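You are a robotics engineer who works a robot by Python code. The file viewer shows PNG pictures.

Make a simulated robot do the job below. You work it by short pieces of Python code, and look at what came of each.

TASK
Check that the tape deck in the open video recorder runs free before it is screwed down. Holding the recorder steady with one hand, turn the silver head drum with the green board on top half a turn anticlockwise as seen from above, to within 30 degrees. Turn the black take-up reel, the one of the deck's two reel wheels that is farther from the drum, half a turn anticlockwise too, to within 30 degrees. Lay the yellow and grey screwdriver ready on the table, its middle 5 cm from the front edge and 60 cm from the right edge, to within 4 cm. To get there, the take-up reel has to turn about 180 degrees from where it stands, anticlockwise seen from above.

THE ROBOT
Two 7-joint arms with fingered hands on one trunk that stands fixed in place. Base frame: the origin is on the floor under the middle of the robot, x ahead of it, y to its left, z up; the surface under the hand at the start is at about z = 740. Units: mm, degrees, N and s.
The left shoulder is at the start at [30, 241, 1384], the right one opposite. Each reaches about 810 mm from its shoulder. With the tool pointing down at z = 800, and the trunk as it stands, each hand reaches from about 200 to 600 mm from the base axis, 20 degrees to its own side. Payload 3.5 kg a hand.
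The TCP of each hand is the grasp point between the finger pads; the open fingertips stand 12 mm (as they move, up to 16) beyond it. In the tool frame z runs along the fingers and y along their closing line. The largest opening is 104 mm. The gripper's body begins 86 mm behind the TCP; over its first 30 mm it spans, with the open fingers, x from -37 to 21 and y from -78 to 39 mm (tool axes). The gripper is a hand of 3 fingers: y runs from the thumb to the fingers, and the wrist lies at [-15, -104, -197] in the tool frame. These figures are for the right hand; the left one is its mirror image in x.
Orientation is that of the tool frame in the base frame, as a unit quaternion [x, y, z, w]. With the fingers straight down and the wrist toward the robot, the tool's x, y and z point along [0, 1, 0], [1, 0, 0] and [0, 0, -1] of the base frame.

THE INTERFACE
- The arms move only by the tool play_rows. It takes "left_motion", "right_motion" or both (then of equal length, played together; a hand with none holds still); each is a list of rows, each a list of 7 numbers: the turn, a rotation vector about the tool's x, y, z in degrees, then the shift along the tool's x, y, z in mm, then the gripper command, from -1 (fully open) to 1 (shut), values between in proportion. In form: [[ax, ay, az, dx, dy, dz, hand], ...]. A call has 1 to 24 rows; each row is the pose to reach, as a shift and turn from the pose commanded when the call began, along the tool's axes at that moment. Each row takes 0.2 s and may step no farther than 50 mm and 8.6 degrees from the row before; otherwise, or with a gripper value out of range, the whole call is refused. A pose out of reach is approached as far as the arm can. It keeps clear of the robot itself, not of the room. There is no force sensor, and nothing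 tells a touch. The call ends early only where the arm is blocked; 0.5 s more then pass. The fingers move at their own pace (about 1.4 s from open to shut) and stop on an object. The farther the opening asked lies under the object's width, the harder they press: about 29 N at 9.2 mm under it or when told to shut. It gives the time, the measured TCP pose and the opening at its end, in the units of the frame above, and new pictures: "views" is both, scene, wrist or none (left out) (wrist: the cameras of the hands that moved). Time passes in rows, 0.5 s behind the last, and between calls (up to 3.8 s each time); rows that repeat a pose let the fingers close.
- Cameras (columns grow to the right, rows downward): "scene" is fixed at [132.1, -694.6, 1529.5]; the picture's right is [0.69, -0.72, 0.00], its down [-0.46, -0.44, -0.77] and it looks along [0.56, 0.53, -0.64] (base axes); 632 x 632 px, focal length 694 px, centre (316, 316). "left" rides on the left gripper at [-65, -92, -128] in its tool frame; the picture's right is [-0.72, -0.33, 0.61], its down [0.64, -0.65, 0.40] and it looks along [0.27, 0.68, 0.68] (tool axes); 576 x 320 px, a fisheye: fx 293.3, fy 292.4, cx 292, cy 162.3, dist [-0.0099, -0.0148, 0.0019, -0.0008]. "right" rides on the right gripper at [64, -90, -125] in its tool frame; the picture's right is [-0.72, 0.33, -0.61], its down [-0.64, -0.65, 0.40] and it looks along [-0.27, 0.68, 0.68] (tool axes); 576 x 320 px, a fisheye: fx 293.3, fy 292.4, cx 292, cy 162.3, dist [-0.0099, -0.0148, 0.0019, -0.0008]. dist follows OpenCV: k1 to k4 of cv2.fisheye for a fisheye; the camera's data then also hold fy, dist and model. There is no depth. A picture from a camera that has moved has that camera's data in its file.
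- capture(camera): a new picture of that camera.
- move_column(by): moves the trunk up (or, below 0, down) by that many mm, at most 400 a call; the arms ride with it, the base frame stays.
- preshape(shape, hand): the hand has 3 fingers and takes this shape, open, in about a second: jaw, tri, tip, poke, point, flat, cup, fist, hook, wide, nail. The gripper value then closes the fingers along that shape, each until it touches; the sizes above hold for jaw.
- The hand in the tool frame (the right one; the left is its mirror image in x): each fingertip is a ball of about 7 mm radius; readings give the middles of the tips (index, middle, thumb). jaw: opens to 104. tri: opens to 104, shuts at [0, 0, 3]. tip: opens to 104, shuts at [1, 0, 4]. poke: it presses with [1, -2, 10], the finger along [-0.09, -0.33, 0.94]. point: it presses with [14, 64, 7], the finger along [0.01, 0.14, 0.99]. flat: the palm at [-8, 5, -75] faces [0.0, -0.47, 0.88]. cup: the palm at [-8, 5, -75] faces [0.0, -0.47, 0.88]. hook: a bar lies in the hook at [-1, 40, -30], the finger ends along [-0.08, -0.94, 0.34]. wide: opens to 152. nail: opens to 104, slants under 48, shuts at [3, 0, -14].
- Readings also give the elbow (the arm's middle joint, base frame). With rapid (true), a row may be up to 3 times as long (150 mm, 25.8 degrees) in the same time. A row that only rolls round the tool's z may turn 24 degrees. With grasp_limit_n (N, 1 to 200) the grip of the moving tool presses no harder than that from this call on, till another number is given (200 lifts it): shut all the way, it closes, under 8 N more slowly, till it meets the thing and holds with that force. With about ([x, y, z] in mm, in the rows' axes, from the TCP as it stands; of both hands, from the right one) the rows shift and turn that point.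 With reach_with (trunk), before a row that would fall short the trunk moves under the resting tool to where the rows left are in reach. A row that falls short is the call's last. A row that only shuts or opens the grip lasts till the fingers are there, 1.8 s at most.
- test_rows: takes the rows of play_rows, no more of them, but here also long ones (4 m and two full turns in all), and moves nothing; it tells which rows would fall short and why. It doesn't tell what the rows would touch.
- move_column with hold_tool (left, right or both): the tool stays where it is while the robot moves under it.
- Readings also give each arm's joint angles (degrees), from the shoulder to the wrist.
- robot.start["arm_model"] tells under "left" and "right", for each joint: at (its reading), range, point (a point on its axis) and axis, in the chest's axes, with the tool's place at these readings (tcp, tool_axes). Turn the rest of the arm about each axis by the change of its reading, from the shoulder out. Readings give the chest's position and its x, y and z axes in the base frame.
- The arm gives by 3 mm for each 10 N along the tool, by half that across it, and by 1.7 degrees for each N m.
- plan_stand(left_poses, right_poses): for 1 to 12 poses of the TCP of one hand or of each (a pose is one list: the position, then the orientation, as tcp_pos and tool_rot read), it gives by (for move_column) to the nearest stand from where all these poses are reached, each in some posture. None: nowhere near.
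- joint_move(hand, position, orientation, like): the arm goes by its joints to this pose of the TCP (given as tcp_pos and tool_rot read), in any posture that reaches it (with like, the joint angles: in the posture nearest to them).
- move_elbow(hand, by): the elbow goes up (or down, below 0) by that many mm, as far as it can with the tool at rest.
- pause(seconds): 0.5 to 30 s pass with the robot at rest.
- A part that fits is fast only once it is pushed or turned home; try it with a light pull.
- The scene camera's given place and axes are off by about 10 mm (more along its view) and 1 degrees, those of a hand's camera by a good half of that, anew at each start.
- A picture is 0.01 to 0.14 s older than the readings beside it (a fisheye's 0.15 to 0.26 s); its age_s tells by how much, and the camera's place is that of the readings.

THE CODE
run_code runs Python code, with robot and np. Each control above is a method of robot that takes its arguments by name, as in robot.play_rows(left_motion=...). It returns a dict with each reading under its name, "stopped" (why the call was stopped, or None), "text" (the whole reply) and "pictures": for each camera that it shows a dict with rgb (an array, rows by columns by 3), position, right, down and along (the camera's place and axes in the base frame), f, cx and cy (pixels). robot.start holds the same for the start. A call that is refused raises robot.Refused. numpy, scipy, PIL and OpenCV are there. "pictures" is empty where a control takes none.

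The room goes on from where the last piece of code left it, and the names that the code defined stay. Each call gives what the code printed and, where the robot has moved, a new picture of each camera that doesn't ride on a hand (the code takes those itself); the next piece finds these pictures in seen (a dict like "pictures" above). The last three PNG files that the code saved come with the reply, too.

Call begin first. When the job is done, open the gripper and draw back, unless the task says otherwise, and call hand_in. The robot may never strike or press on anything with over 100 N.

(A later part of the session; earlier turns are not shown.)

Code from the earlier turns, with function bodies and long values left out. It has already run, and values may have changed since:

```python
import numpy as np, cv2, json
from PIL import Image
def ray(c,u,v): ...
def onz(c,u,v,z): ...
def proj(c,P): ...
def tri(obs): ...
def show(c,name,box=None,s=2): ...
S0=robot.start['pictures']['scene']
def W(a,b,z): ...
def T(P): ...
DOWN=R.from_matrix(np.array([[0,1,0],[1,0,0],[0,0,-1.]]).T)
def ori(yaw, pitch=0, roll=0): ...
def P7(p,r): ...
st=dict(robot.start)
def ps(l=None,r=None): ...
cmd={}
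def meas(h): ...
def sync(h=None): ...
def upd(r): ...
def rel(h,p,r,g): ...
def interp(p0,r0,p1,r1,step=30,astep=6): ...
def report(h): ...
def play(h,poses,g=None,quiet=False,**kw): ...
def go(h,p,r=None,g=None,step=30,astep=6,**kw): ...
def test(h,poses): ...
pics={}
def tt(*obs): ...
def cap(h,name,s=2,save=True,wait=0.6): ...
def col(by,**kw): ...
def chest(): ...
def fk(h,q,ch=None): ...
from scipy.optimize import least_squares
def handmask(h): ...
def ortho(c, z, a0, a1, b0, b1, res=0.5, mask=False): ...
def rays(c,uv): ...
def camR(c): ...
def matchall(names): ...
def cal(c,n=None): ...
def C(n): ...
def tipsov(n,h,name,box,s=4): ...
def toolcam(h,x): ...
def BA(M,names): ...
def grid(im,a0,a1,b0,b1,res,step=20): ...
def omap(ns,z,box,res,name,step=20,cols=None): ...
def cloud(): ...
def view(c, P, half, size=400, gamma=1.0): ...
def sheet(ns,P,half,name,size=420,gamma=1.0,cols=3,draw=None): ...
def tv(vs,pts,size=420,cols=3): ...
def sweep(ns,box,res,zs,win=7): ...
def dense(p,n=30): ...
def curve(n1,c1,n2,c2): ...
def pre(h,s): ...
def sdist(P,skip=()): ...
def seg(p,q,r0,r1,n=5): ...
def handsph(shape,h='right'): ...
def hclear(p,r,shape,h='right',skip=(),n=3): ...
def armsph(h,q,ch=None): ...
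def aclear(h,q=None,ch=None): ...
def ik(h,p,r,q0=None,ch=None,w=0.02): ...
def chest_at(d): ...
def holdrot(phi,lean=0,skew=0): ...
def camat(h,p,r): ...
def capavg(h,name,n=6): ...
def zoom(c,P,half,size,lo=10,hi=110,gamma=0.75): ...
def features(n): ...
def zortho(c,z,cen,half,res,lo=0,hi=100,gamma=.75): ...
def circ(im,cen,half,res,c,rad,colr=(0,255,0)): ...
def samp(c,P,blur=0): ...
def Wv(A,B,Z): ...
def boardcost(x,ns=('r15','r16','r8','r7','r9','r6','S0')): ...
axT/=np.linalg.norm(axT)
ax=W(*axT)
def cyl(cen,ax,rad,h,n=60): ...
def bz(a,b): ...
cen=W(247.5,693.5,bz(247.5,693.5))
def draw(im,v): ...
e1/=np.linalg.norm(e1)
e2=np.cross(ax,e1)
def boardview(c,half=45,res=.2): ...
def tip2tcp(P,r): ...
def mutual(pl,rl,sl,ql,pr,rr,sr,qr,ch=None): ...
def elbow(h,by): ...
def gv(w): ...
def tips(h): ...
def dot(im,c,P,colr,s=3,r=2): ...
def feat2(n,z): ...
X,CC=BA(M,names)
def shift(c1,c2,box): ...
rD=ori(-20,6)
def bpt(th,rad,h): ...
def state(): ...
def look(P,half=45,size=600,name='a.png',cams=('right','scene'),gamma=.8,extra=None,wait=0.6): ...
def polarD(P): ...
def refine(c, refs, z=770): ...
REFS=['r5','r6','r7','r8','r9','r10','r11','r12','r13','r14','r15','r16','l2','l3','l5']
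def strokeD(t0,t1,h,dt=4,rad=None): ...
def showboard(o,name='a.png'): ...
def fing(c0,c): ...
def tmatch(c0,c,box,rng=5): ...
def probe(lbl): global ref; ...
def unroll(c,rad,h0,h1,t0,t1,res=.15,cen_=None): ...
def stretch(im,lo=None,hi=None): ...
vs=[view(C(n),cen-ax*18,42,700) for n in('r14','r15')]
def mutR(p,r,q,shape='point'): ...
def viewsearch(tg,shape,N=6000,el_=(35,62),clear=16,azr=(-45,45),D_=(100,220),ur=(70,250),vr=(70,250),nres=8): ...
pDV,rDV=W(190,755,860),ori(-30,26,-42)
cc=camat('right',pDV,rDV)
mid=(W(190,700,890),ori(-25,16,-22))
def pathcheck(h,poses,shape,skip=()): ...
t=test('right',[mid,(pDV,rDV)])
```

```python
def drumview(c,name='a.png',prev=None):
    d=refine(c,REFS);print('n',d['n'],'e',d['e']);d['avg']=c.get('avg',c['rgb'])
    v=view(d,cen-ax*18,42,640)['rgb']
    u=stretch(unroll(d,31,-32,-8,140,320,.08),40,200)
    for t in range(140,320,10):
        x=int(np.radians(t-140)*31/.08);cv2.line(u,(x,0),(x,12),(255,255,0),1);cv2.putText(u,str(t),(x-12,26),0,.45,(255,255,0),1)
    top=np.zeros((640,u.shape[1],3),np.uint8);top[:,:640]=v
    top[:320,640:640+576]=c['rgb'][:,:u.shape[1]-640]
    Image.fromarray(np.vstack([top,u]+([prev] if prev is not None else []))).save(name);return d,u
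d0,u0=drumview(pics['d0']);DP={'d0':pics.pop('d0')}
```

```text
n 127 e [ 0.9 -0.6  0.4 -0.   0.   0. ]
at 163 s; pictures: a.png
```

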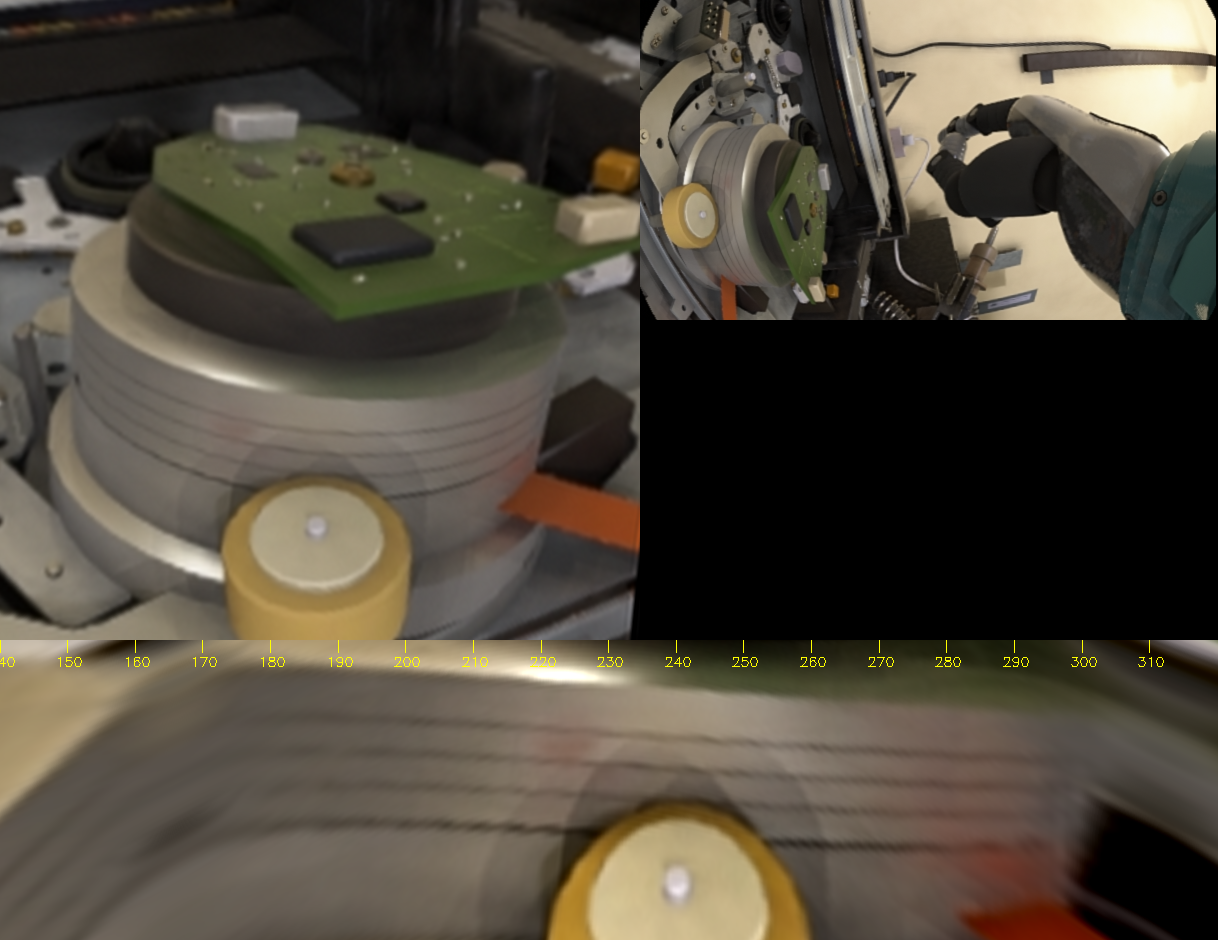

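```python
vA=view(d0,cen-ax*18,42,640);vB=view(C('r14'),cen-ax*18,42,700);vC=view(C('r15'),cen-ax*18,42,700)
seam=[(vA,[(82,400),(110,432),(150,460),(190,479),(228,490),(400,497),(440,491),(480,479),(505,466)]),(vB,[(200,571),(250,592),(300,604),(350,608),(400,604),(440,596)]),(vC,[(150,570),(330,620),(380,618),(420,610)])]
limb=[(vA,[(70,290),(71,350),(72,400),(563,345),(553,410)]),(vB,[(80,350),(92,430)]),(vC,[(78,330),(82,400),(578,480)])]
def frame(x):
    a_=W(x[2],x[3],1);a_/=np.linalg.norm(a_);return W(x[0],x[1],817),a_
def res(x):
    c_,a_=frame(x);r=[]
    Pc=cyl(c_,a_,x[4],x[5],1440)
    for v,pts in seam:
        uv=proj(v,Pc);front=((Pc-Pc.mean(0))@(v['position']-c_))>0;uv=uv[front]
        for p in pts:
            i=np.linalg.norm(uv-p,axis=1).argmin();i=min(max(i,1),len(uv)-2);t=uv[i+1]-uv[i-1];t/=np.linalg.norm(t);r.append(np.cross(t,np.array(p)-uv[i])*.125)
    for v,pts in limb:
        for p in pts:
            d=ray(v,*p);n=np.cross(d,a_);r.append(abs((v['position']-c_)@n)/np.linalg.norm(n)-x[4])
    return np.r_[r,(x[2]-axT[0])/.05,(x[3]-axT[1])/.05]
s=least_squares(res,[247.5,693.5,axT[0],axT[1],31,-24],diff_step=1e-4);print(np.round(s.x,3).tolist(),np.round(s.fun,2).tolist())
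c_,a_=frame(s.x)
def draw(im,v):
    for rad,h,colr in((s.x[4],-12,(255,0,0)),(24.5,-4.5,(0,255,255)),(24.5,-10.5,(0,255,255)),(s.x[4],s.x[5],(255,0,0))):
        for u in proj(v,cyl(c_,a_,rad,h,90)): cv2.circle(im,(int(u[0]),int(u[1])),1,colr,-1)
vd=sheet([d0,'r14','r15','r8','r7','S0'],W(246,692,805),42,'a.png',gamma=0.8,draw=draw)
```

```text
[248.371, 691.017, -0.137, 0.099, 30.712, -22.332] [-0.27, -0.33, -0.05, 0.23, 0.24, -0.11, 0.03, 0.07, -0.06, -0.02, -0.34, -0.52, -0.66, -0.82, -0.83, 2.71, 0.56, 0.36, 0.14, -0.25, -0.01, 0.18, -0.44, -0.06, 0.15, 0.95, -0.48, -0.3, -0.14, -0.71, -0.34]
at 163 s; pictures: a.png
```

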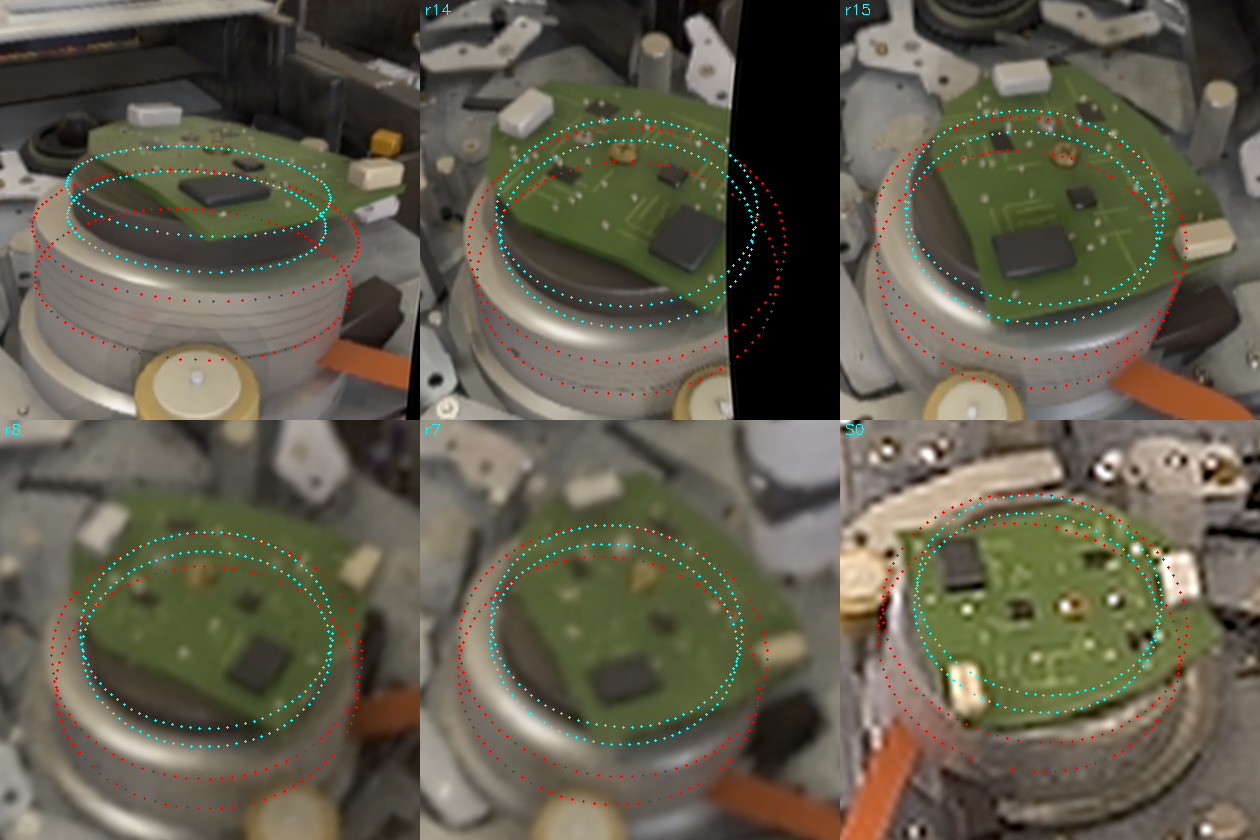

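```python
vS=view(C('S0'),W(246,692,805),48,600)
circs=[(4,5,[(vA,seam[0][1]),(vB,seam[1][1]),(vC,seam[2][1][1:])]),
 (6,7,[(vA,[(160,252),(200,275),(250,295),(300,305)]),(vB,[(200,390),(260,418),(340,436),(410,432)]),(vC,[(165,350),(200,390),(240,418)])]),
 (6,8,[(vA,[(180,312),(250,342),(330,357),(400,357),(460,345)]),(vB,[(240,450),(330,474),(420,472)])])]
limb=[(4,vA,[(70,290),(71,350),(72,400),(563,345),(553,410)]),(4,vB,[(80,350),(92,430)]),(4,vC,[(78,330),(82,400),(578,480)]),(6,vA,[(127,240),(515,300)]),(6,vB,[(134,310)]),(6,vC,[(139,270)]),(4,vS,[(103,310),(478,370)])]
def res(x):
    c_,a_=frame(x);r=[]
    for ir,ih,obs in circs:
        Pc=cyl(c_,a_,x[ir],x[ih],1440)
        for v,pts in obs:
            uv=proj(v,Pc);front=((Pc-Pc.mean(0))@(v['position']-c_))>0
            for p in pts:
                i=(np.linalg.norm(uv-p,axis=1)+1e3*~front).argmin();t=uv[(i+1)%1440]-uv[i-1];t/=np.linalg.norm(t);r.append(np.cross(t,np.array(p)-uv[i])*.125)
    for ir,v,pts in limb:
        for p in pts:
            d=ray(v,*p);n=np.cross(d,a_);r.append(abs((v['position']-c_)@n)/np.linalg.norm(n)-x[ir])
    return np.r_[r,(x[2]-axT[0])/.05,(x[3]-axT[1])/.05]
s=least_squares(res,[247.5,693.5,axT[0],axT[1],31,-24,24.5,-4.5,-10.5],diff_step=1e-4,loss='soft_l1',f_scale=.4);print(np.round(s.x,3).tolist(),np.round(s.fun,2).tolist())
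c_,a_=frame(s.x)
def draw(im,v):
    for rad,h,colr in((s.x[4],s.x[8]-1.5,(255,0,0)),(s.x[6],s.x[7],(0,255,255)),(s.x[6],s.x[8],(0,255,255)),(s.x[4],s.x[5],(255,0,0))):
        for u in proj(v,cyl(c_,a_,rad,h,90)): cv2.circle(im,(int(u[0]),int(u[1])),1,colr,-1)
vd=sheet([d0,'r14','r15','r8','r7','S0'],W(246,692,805),42,'a.png',gamma=0.8,draw=draw)
```

```text
[247.014, 692.373, -0.149, 0.062, 31.288, -23.684, 24.131, -4.1, -10.053] [-0.1, -0.13, 0.01, 0.14, 0.02, -0.7, -0.56, -0.43, -0.43, 0.27, 0.18, 0.15, 0.13, 0.06, 0.13, 1.36, 1.05, 0.74, -0.16, 0.14, 0.67, 0.71, -0.46, -0.92, -0.8, -0.85, 0.3, 0.18, 0.01, -0.47, -0.02, 0.24, 0.24, 0.12, -0.26, -0.33, 0.14, -0.14, -0.08, -0.04, -0.4, 0.31, -0.4, -0.03, 0.06, 0.05, -0.19, 0.32, 0.07, 0.33, 0.48, -1.19, 0.16, -0.96, -1.1]
at 163 s; pictures: a.png
```

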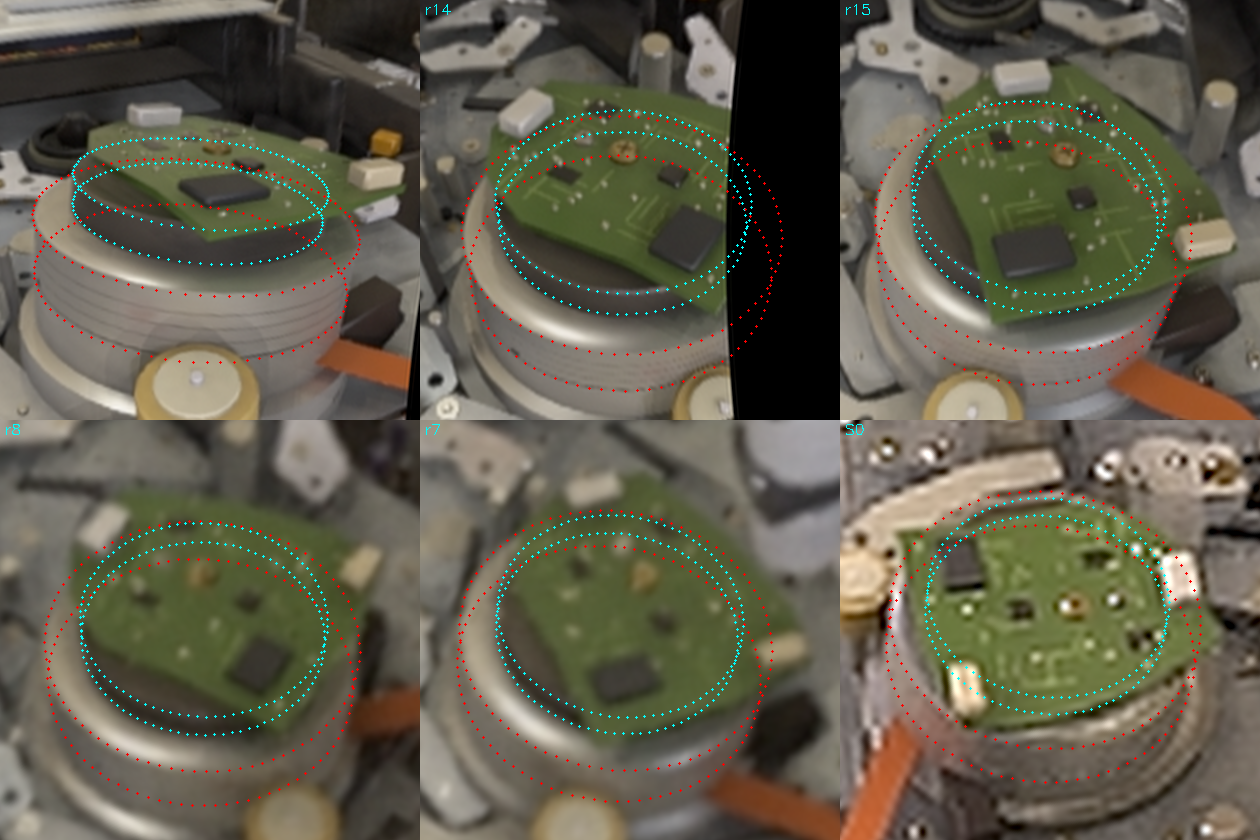

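```python
dax=W(-.125,.095,1);dax/=np.linalg.norm(dax);dcen=W(248.8,691.5,806.3)
f1=np.cross(W(0,1,0),dax);f1/=np.linalg.norm(f1);f2=np.cross(dax,f1)
def dpt(th,rad,h): return dcen+rad*(np.cos(np.radians(th))*f1+np.sin(np.radians(th))*f2)+dax*h
def polarD(P):
    d=P-dcen;return np.degrees(np.arctan2(d@f2,d@f1))%360,np.hypot(d@f1,d@f2),d@dax
def unroll(c,rad,h0,h1,t0,t1,res=.15):
    Tt,Hh=np.meshgrid(np.radians(np.arange(t0,t1,np.degrees(res/rad))),np.arange(h1+11,h0+11,-res))
    return samp(c,dcen+rad*(np.cos(Tt)[...,None]*f1+np.sin(Tt)[...,None]*f2)+Hh[...,None]*dax)
d0,u0=drumview(DP['d0'],'c.png')
TIP=np.array([13.6,62.7,0.4]);rS=ori(-20,4);RS=34.5
hv=tip2tcp(dpt(150,RS,45),rS)
pathcheck('right',interp(*cmd['right'],*mid)+interp(*mid,hv,rS),'point')
for t in(135,175,215): print(t,T(dpt(t,RS,3)),hclear(tip2tcp(dpt(t,RS,3),rS),rS,'point',skip=('drum',)))
go('right',*mid,step=15,astep=4,quiet=True);go('right',hv,rS,step=15,astep=4,quiet=True);go('right',tip2tcp(dpt(150,RS,14),rS),step=6);state()
ref=None;seq=[];probe(14)
o=look(dpt(150,RS,5),35,cams=('right','scene'),wait=0,extra=cyl(dcen,dax,31,0,90))
```

```text
n 127 e [ 0.9 -0.6  0.4 -0.   0.   0. ]
hand (23, 'drum') arm (60, 'cable') mut 63 ikerr 0.0 [110.5  57.7 -79.8 111.   54.4 -86.5  71.5]
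135 [272.9 716.1 810. ] [(19, 'deck'), (28, 'roller'), (29, 'ahead')]
175 [282.6 694.8 813.2] [(21, 'ahead'), (23, 'deck'), (24, 'roller')]
215 [276.2 672.1 814.6] [(6, 'roller'), (24, 'deck'), (27, 'ahead')]
right T [237.5 660.1 817.3] err(T) [-0.6  1.1 -1. ] aerr 0.3 open 0.0 q [107.1  57.4 -81.5 111.7  50.5 -84.3  74.2] elbowT [-102.7  572.5  977.4]
  tip [276.7 711.4 821.4] [14.0, 63.2, 0.5] arm (57, 'cable') mut 91 chest [127.9, 0.3, 994.0] left [472.7 658.7 764.1]
14 read [147.5  34.2  13.5] vis [149.3  33.9  13.4] vis bent [149.3  34.5  13.3] [14.  63.2  0.5] knuckle [0. 0. 1.]
at 169 s; pictures: scene, c.png, a.png
```

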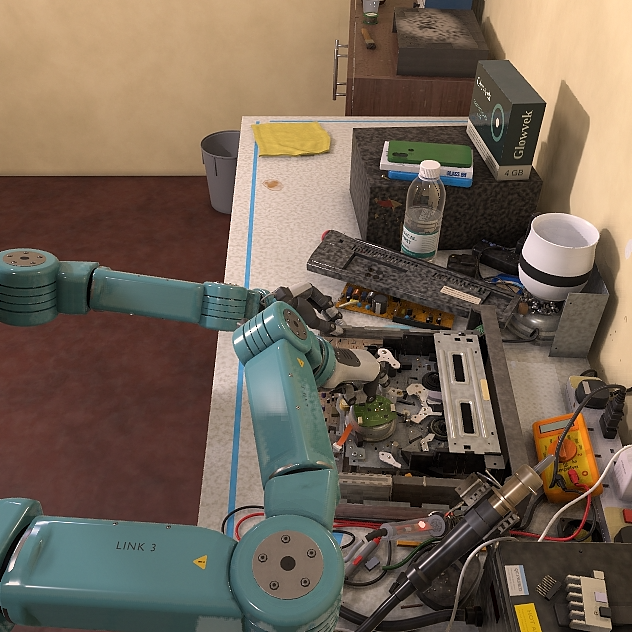

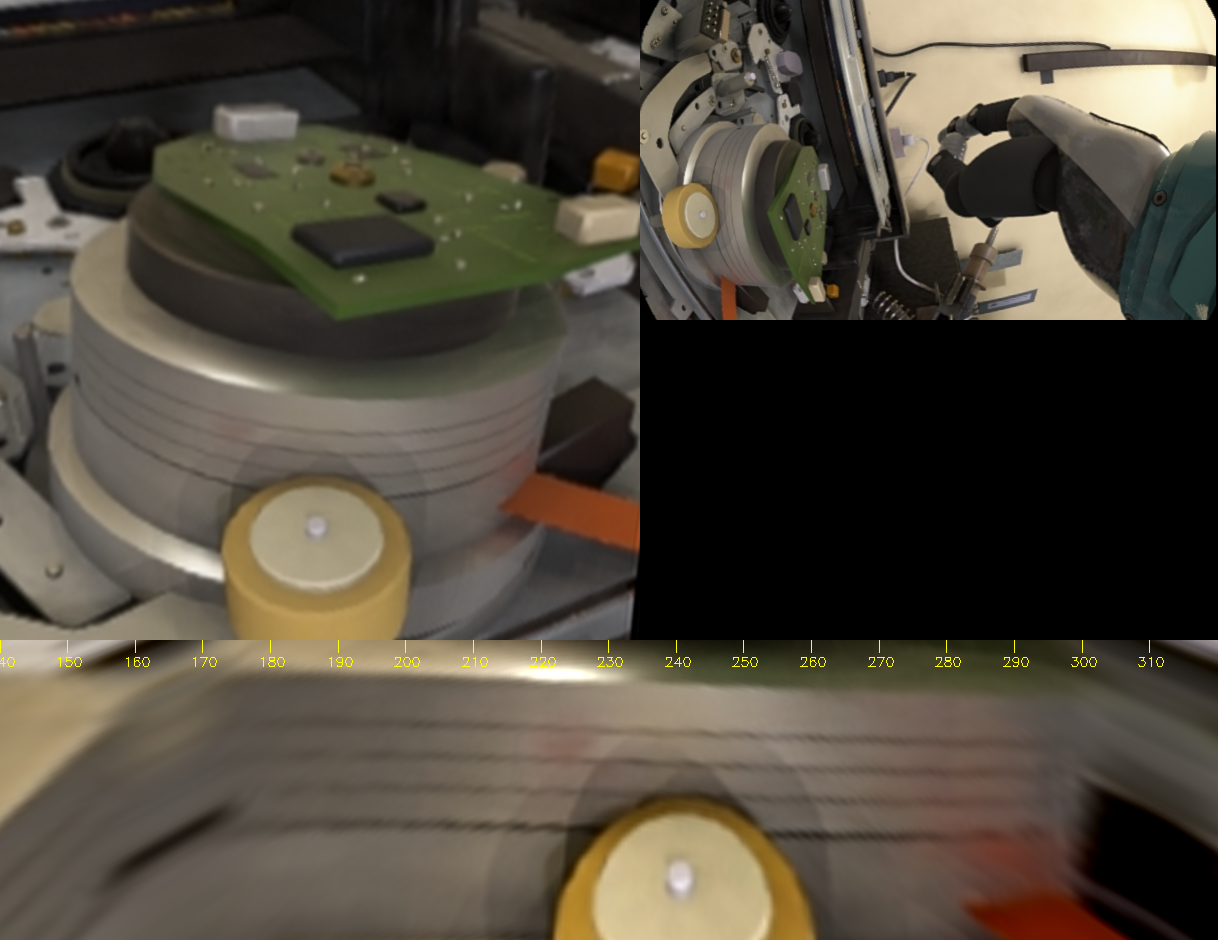

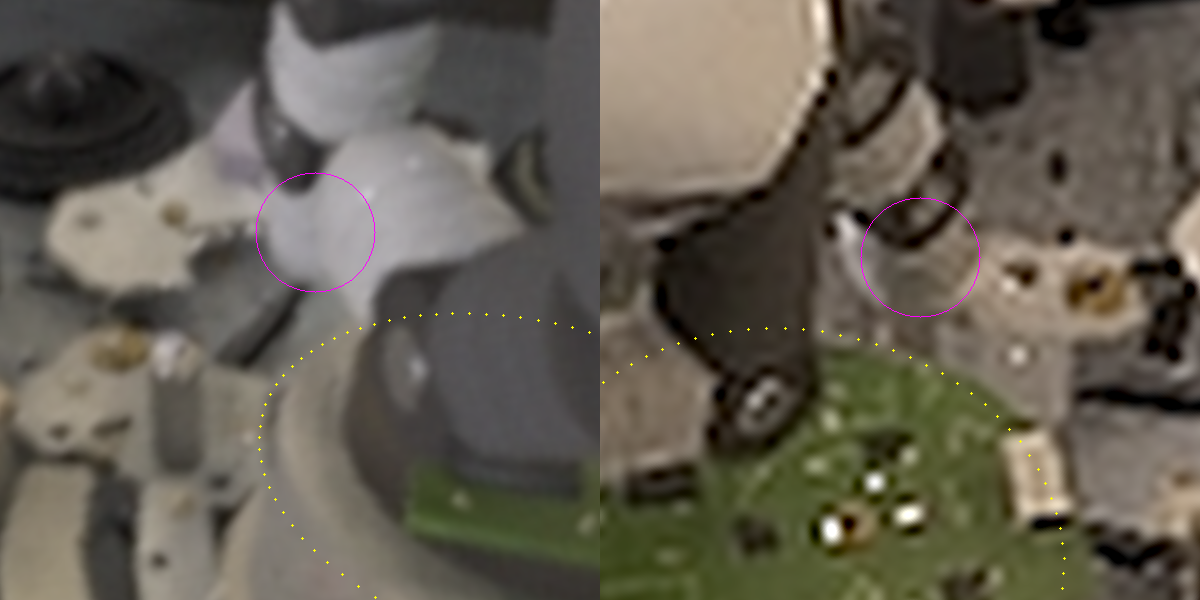

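```python
p,r=meas('right')
vs_=view(cal(o[1],'S0'),p+r.apply([0,25,-35]),60,700,.8)
def toolray(v,u,w,x):
    o_=r.inv().apply(v['position']-p);d=r.inv().apply(ray(v,u,w));return o_+d*(x-o_[0])/d[0]
v35=view(cal(o[1],'S0'),dpt(150,RS,5),35,600)
print('middle PIP',toolray(v35,165,400,-19),'index DIP',toolray(v35,330,190,7),'index PIP',toolray(v35,275,90,5))
tc=toolcam('right',X);th=np.array(st['right_fingertips'][2]);print(st['right_fingertips'])
d=ray(tc,597/2,318/2)
for D in range(120,160,5): q=tc['position']+d*D;print(D,q,round(np.linalg.norm(q-th),1))
im=vs_['rgb'].copy();S=handsph('point')
for s_ in S[10:]:
    P=p+r.apply(s_[:3]);u=proj(vs_,P)[0];cv2.circle(im,(int(u[0]),int(u[1])),int(s_[3]*vs_['f']/np.linalg.norm(P-vs_['position'])),(255,255,0),1)
Image.fromarray(np.hstack([vs_['rgb'],im])).save('a.png')
```

```text
middle PIP [-19.   21.  -34.4] index DIP [  7.   60.9 -18.7] index PIP [  5.   53.6 -41.9]
[[14.0, 63.2, 0.5], [-9.5, -6.5, -56.8], [17.3, 29.4, -26.9]]
120 [ 35.7 -19.7 -57.4] 60.6
125 [ 34.3 -16.2 -54.1] 55.8
130 [ 32.9 -12.7 -50.7] 50.9
135 [ 31.6  -9.3 -47.4] 46.0
140 [ 30.2  -5.8 -44.1] 41.2
145 [ 28.8  -2.3 -40.8] 36.5
150 [ 27.4   1.1 -37.4] 31.8
155 [ 26.1   4.6 -34.1] 27.3
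at 169 s; pictures: a.png
```

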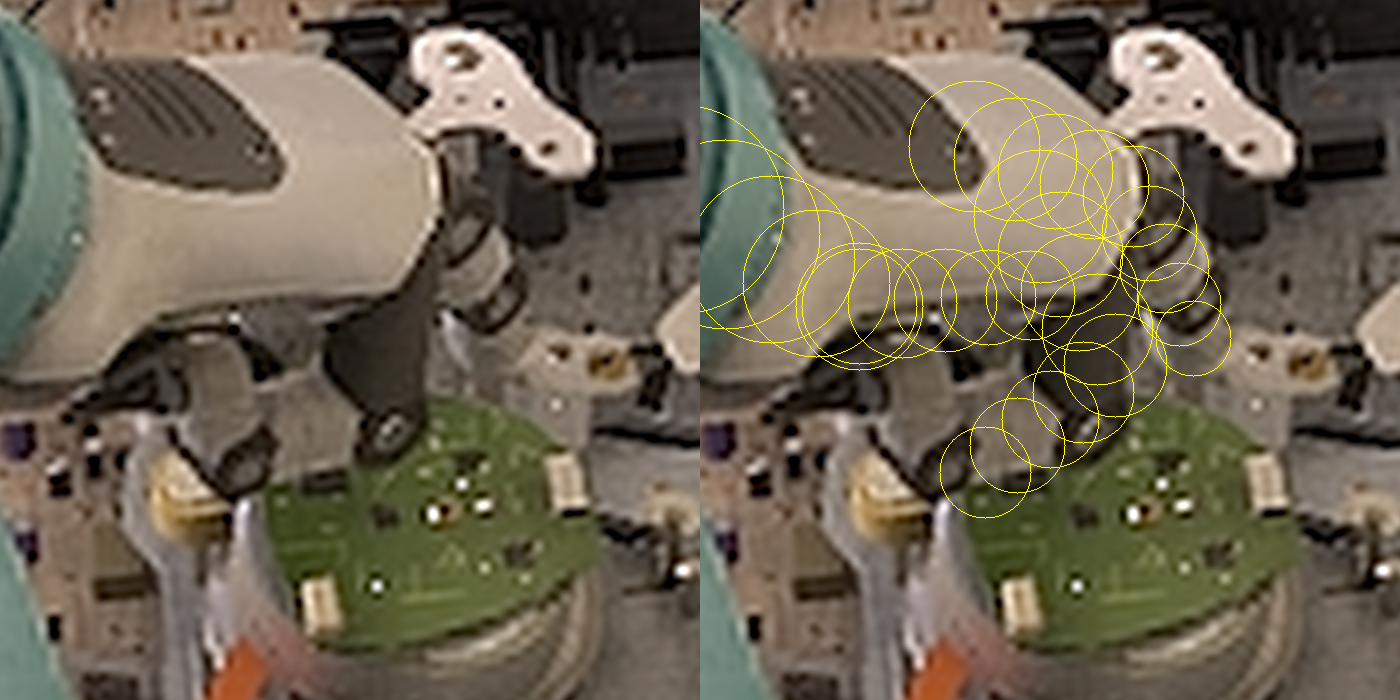

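```python
_hs=handsph
def handsph(shape,h='right'):
    if shape!='point': return _hs(shape,h)
    S=seg([-15,-104,-197],[-15,-70,-154],52,48,3)+seg([-10,-50,-128],[-5,5,-88],30,22,4)+seg([30,-95,-150],[64,-90,-130],20,24,3)
    S+=seg([10,25,-80],[13,53.5,-42],11,8.5)+seg([13,53.5,-42],[14,61,-19],8.5,8)+seg([14,61,-19],[14,63,.5],8,7)
    S+=seg([-10,25,-80],[-10,21,-34],11,9)+seg([-10,21,-34],[-10,-5,-36],9,8)+seg([10,-35,-100],[19,-15,-55],18,15)+seg([19,-15,-55],[18,6,-32],14,10)+seg([18,6,-32],[17,30,-27],10,7.5)
    return np.array(S)
for h in(8,6,4.5,3,1.5,0):
    go('right',tip2tcp(dpt(150,RS,h),rS),step=3,quiet=True);probe(h)
```

```text
8 read [147.9  33.4   7.2] vis [148.7  34.3   7.2] vis bent [148.7  35.    7.1] [14.  63.2  0.5] knuckle [0.  0.  0.9]
6 read [147.6  35.3   5. ] vis [148.5  34.1   5.5] vis bent [148.6  34.7   5.4] [14.  63.2  0.5] knuckle [ 0.5 -0.2  0.9]
4.5 read [146.1  33.9   4.8] vis [148.2  34.2   4.4] vis bent [148.3  34.8   4.3] [14.  63.2  0.5] knuckle [ 0.6 -0.4  0.8]
3 read [146.4  33.3   2.3] vis [147.8  33.9   2.7] vis bent [147.8  34.6   2.6] [14.  63.2  0.5] knuckle [-0.6  0.9  0.8]
1.5 read [148.4  35.9   2.1] vis [148.4  34.5   2. ] vis bent [149.3  34.9   2.4] [14.2 62.8 -0.1] knuckle [0.1 0.2 0.8]
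0 read [147.1  36.7  -0.6] vis [148.   34.8  -0.2] vis bent [148.9  35.3   0.2] [14.2 62.8 -0.1] knuckle [-0.2 -0.2  0.8]
at 177 s; pictures: scene
```

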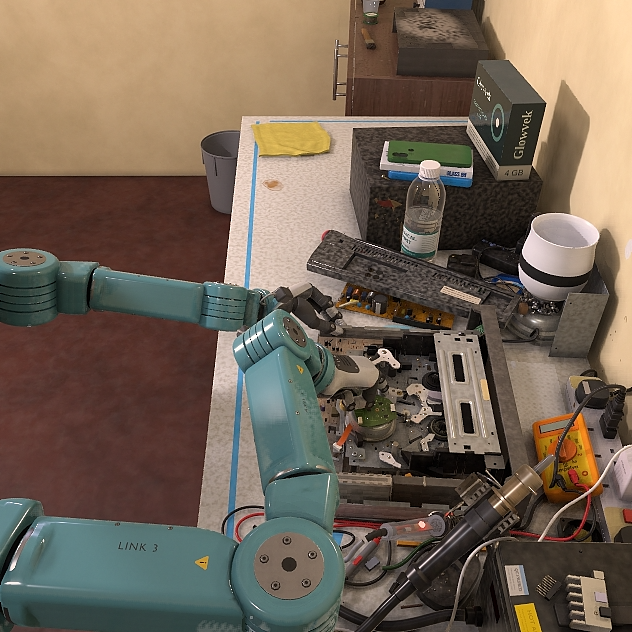

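```python
KN=(330,109,342,122)
ref=seq[-1]
for rad in(33.3,32):
    go('right',tip2tcp(dpt(150,rad,0),rS),step=3,quiet=True);probe(rad)
o=look(dpt(150,RS,3),30,cams=('right','scene'),wait=0,extra=cyl(dcen,dax,31,0,90))
```

```text
33.3 read [148.8  33.2   0. ] vis [149.1  34.3   0.9] vis bent [149.1  34.9   1. ] [13.9 63.2  0.3] knuckle [-0.1  0.6  1. ]
32 read [148.8  32.6   1.6] vis [150.2  33.3   1. ] vis bent [150.1  33.    0.6] [13.4 62.4  0.8] knuckle [-0.2  1.5  1. ]
at 179 s; pictures: scene, a.png
```

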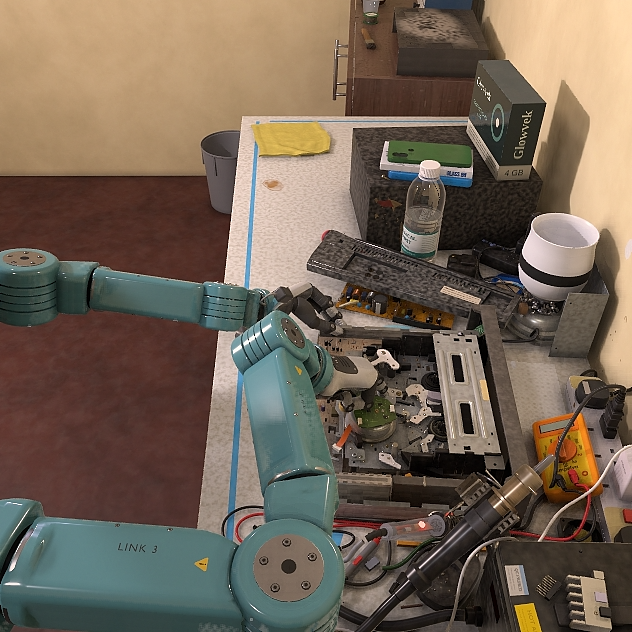

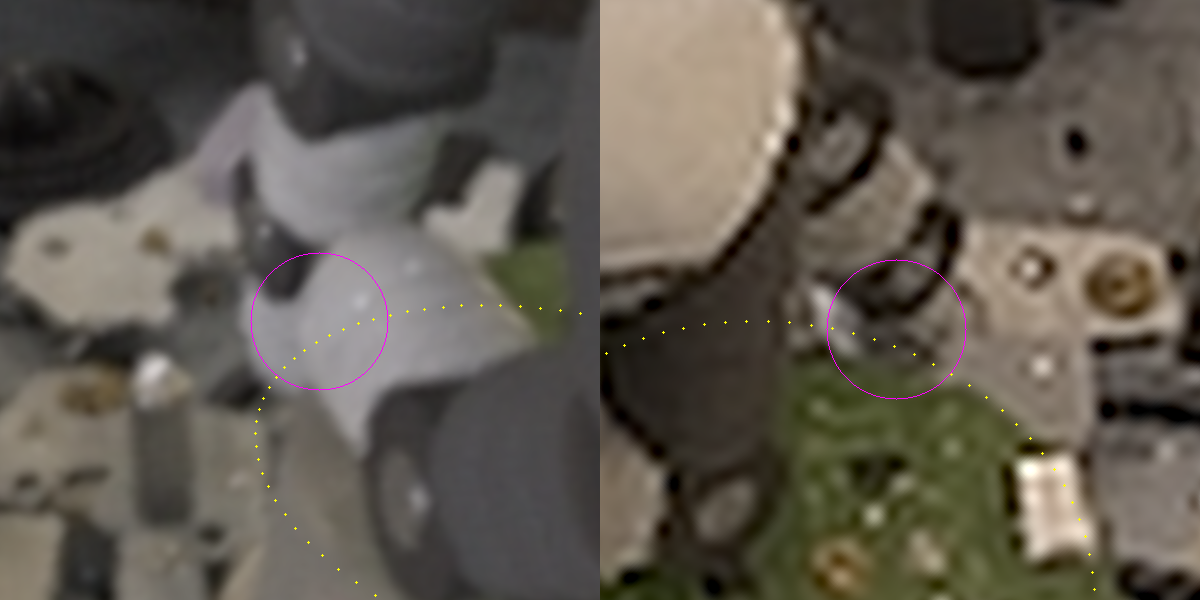

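```python
def recshift(s):
    print('plate',np.array(shift(S0,s,(430,340,500,470))[0]).round(2).tolist(),'front',np.array(shift(S0,s,(360,460,460,510))[0]).round(2).tolist(),'mug',np.array(shift(S0,s,(520,210,600,300))[0]).round(2).tolist())
recshift(o[1]);state()
```

```text
plate [-0.48, 0.7] front [-0.2, 0.57] mug [-0.01, -0.0]
  tip [276.2 708.3 809.3] [13.4, 62.4, 0.8] arm (51, 'cable') mut 85 chest [127.9, 0.3, 994.0] left [472.6 658.7 764.3]
at 179 s; pictures: none, as the robot has not moved
```

```python
def strokeS(t0,t1,rad,h,dt=3):
    n=int(np.ceil(abs(t1-t0)/dt));return play('right',[(tip2tcp(dpt(t,rad,h),rS),rS) for t in np.linspace(t0,t1,n+1)[1:]],quiet=True)
def toview(t):
    go('right',tip2tcp(dpt(t,36,8),rS),step=2.5,quiet=True);go('right',tip2tcp(dpt(t,36,50),rS),step=12,quiet=True)
    go('right',*mid,step=15,astep=4,quiet=True);go('right',pDV,rDV,step=12,astep=4,quiet=True);state()
    c=capavg('right','tmp',4);del pics['tmp'];return c
strokeS(150,195,32.7,0);probe('end')
DP['d1']=toview(195);d1,u1=drumview(DP['d1'],'a.png',u0)
recshift(cap('scene','tmp',save=False,wait=0));del pics['tmp']
```

```text
end read [195.5  32.3  -0.3] vis [195.6  33.2   0. ] vis bent [194.4  34.3   0.9] [14.4 63.7 -0.5] knuckle [-0.9  1.9  0.9]
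  tip [213.6 811.5 878.5] [13.1, 62.2, 0.0] arm (55, 'cable') mut 65 chest [128.0, 0.3, 993.9] left [473.6 658.  763.7]
n 131 e [ 3.1 -0.4  0.7  0.1 -0.1 -0.3]
plate [-0.45, 0.92] front [-0.3, 0.72] mug [-0.01, 0.0]
at 192 s; pictures: scene, a.png
```

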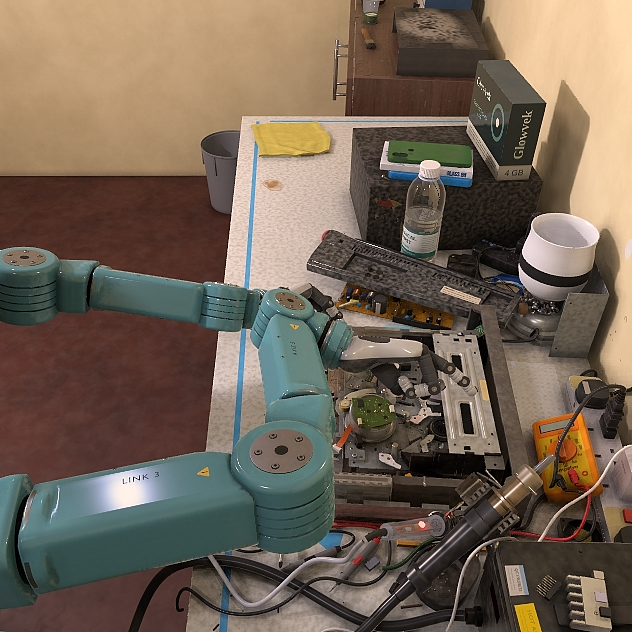

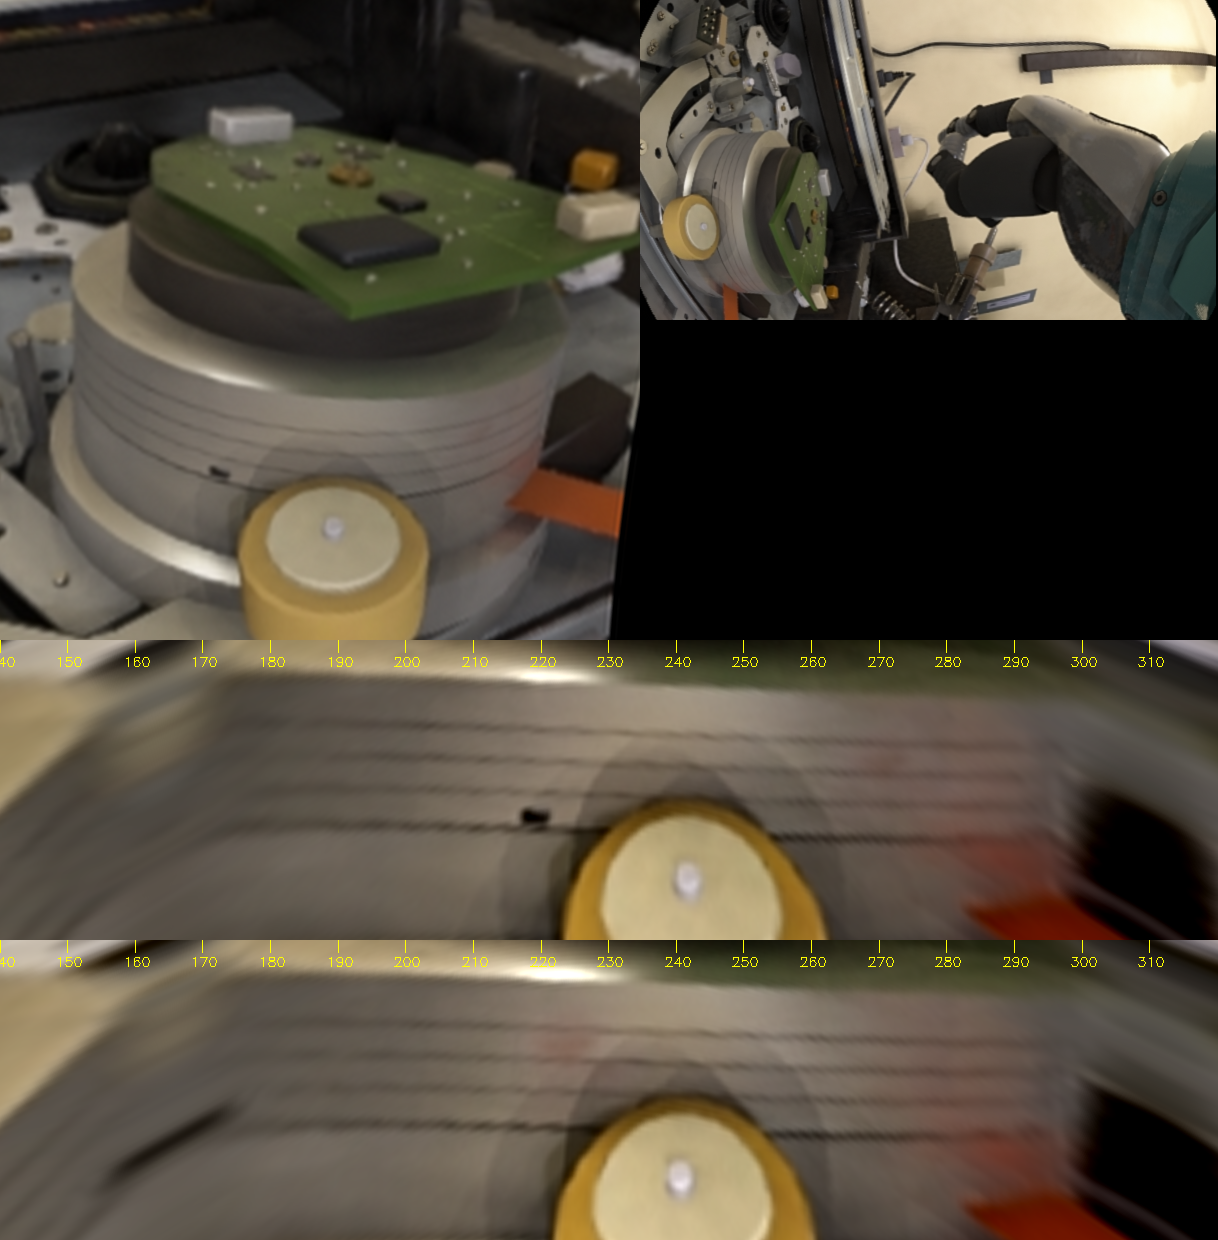

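```python
def recoff(s):
    # rigid shift of the recorder from the scene picture (mm, base)
    c=C('S0');out=[]
    for box,z in(((435,345,490,395),821),((440,410,495,455),821),((345,470,400,500),790)):
        sh=np.array(shift(S0,s,box)[0],float);u=np.array([(box[0]+box[2])/2,(box[1]+box[3])/2]);out.append(onz(c,*(u+sh),z)-onz(c,*u,z))
    print('recorder shift (a,b)',[np.round(T(o_)[:2],1).tolist() for o_ in out]);return np.array(out)
s_=cap('scene','tmp',save=False,wait=0);del pics['tmp'];OFFS=recoff(s_);OFF=OFFS[1:].mean(0)
def strokeS(t0,t1,rad,h,dt=3):
    n=int(np.ceil(abs(t1-t0)/dt));return play('right',[(tip2tcp(dpt(t,rad,h)+OFF,rS),rS) for t in np.linspace(t0,t1,n+1)[1:]],quiet=True)
def todrum(t,rad=33.3,h=0.3):
    go('right',*mid,step=15,astep=4,quiet=True);go('right',tip2tcp(dpt(t,36,45)+OFF,rS),rS,step=15,astep=4,quiet=True)
    go('right',tip2tcp(dpt(t,35,12)+OFF,rS),step=8,quiet=True);go('right',tip2tcp(dpt(t,rad+.7,4)+OFF,rS),step=3,quiet=True);go('right',tip2tcp(dpt(t,rad,h)+OFF,rS),step=1.5,quiet=True)
todrum(148);probe('start');strokeS(148,198,33.3,0.3);probe('end')
DP['d2']=toview(198);d2,u2=drumview(DP['d2'],'a.png',u1)
s_=cap('scene','tmp',save=False,wait=0);del pics['tmp'];OFFS=recoff(s_)
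```

```text
recorder shift (a,b) [[-1.8, -1.2], [-1.6, -0.6], [-0.9, 0.3]]
start read [143.2  32.4   0.3] vis [146.5  33.7   0.6] vis bent [146.7  34.3   1.9] [13.8 63.3 -0.9] knuckle [0.4 0.2 1. ]
end read [197.8  32.6   0.7] vis [199.2  34.    0.3] vis bent [197.3  34.6   1.1] [13.9 64.  -0.3] knuckle [-0.8  2.6  0.9]
  tip [214.8 811.4 877.7] [14.4, 62.0, 0.1] arm (56, 'cable') mut 65 chest [127.5, -0.3, 993.2] left [473.1 658.3 764.6]
n 135 e [ 3.2 -0.3 -0.2  0.2 -0.  -0.4]
recorder shift (a,b) [[-2.0, -1.3], [-1.6, -0.6], [-1.1, 0.1]]
at 214 s; pictures: scene, a.png
```

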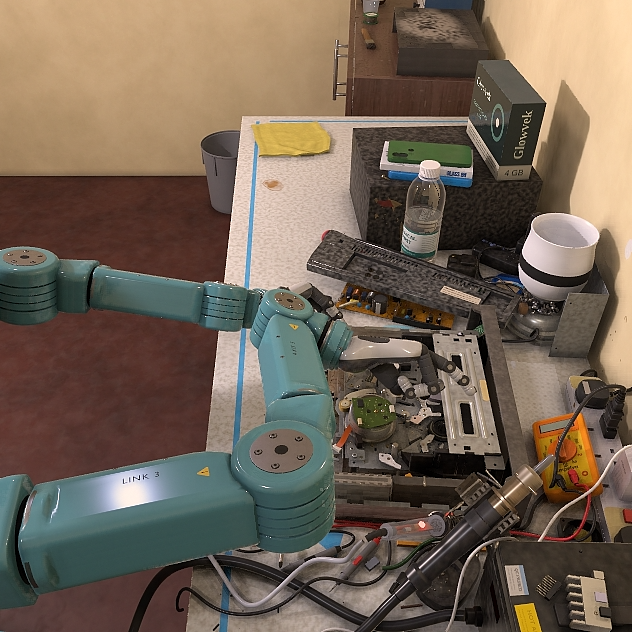

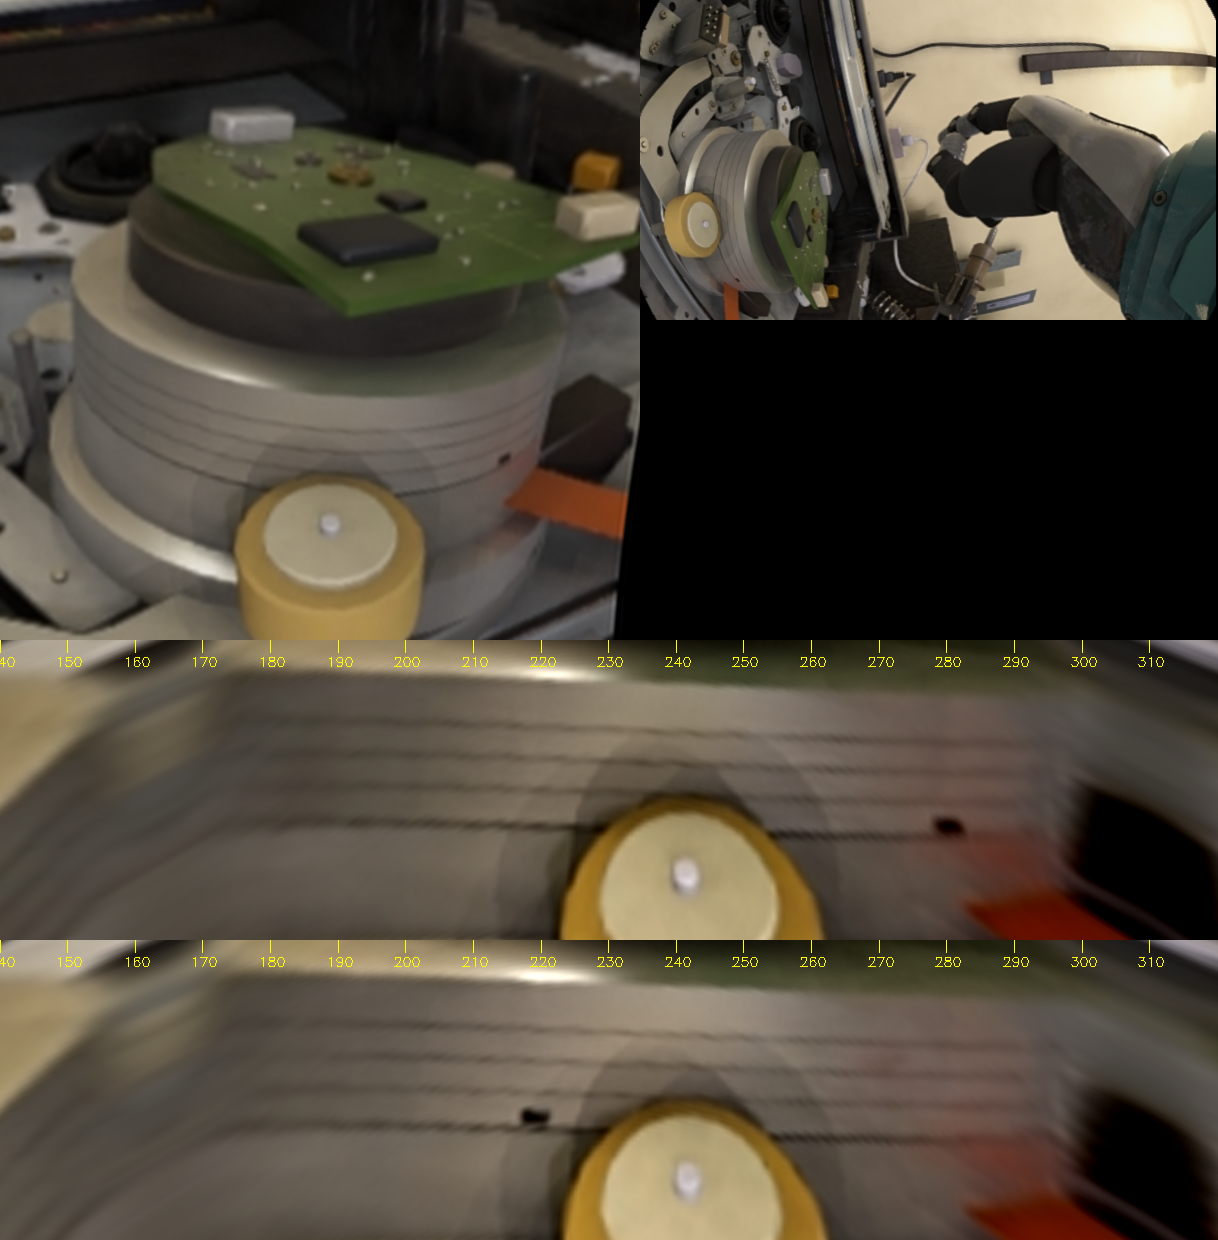

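```python
todrum(144);probe('start');strokeS(144,204,33.3,0.3);probe('end')
DP['d3']=toview(204);d3,u3=drumview(DP['d3'],'a.png',u0)
s_=cap('scene','tmp',save=False,wait=0);del pics['tmp'];OFFS=recoff(s_)
```

```text
start read [140.8  32.3   1.2] vis [143.   33.2   0.9] vis bent [142.5  34.4   2.2] [13.7 64.  -0.8] knuckle [0.4 0.2 1. ]
end read [205.3  33.6   0.2] vis [205.7  34.4   0.9] vis bent [205.8  34.9   0.8] [14.1 62.6  0.4] knuckle [0.2 0.4 1. ]
  tip [213.2 810.3 878.1] [13.5, 62.4, -0.2] arm (54, 'cable') mut 65 chest [128.6, -0.2, 993.4] left [473.3 657.9 763.9]
n 131 e [ 2.7  0.3 -0.1  0.1 -0.  -0.4]
recorder shift (a,b) [[-2.1, -1.3], [-1.8, -0.6], [-1.2, 0.2]]
at 235 s; pictures: scene, a.png
```

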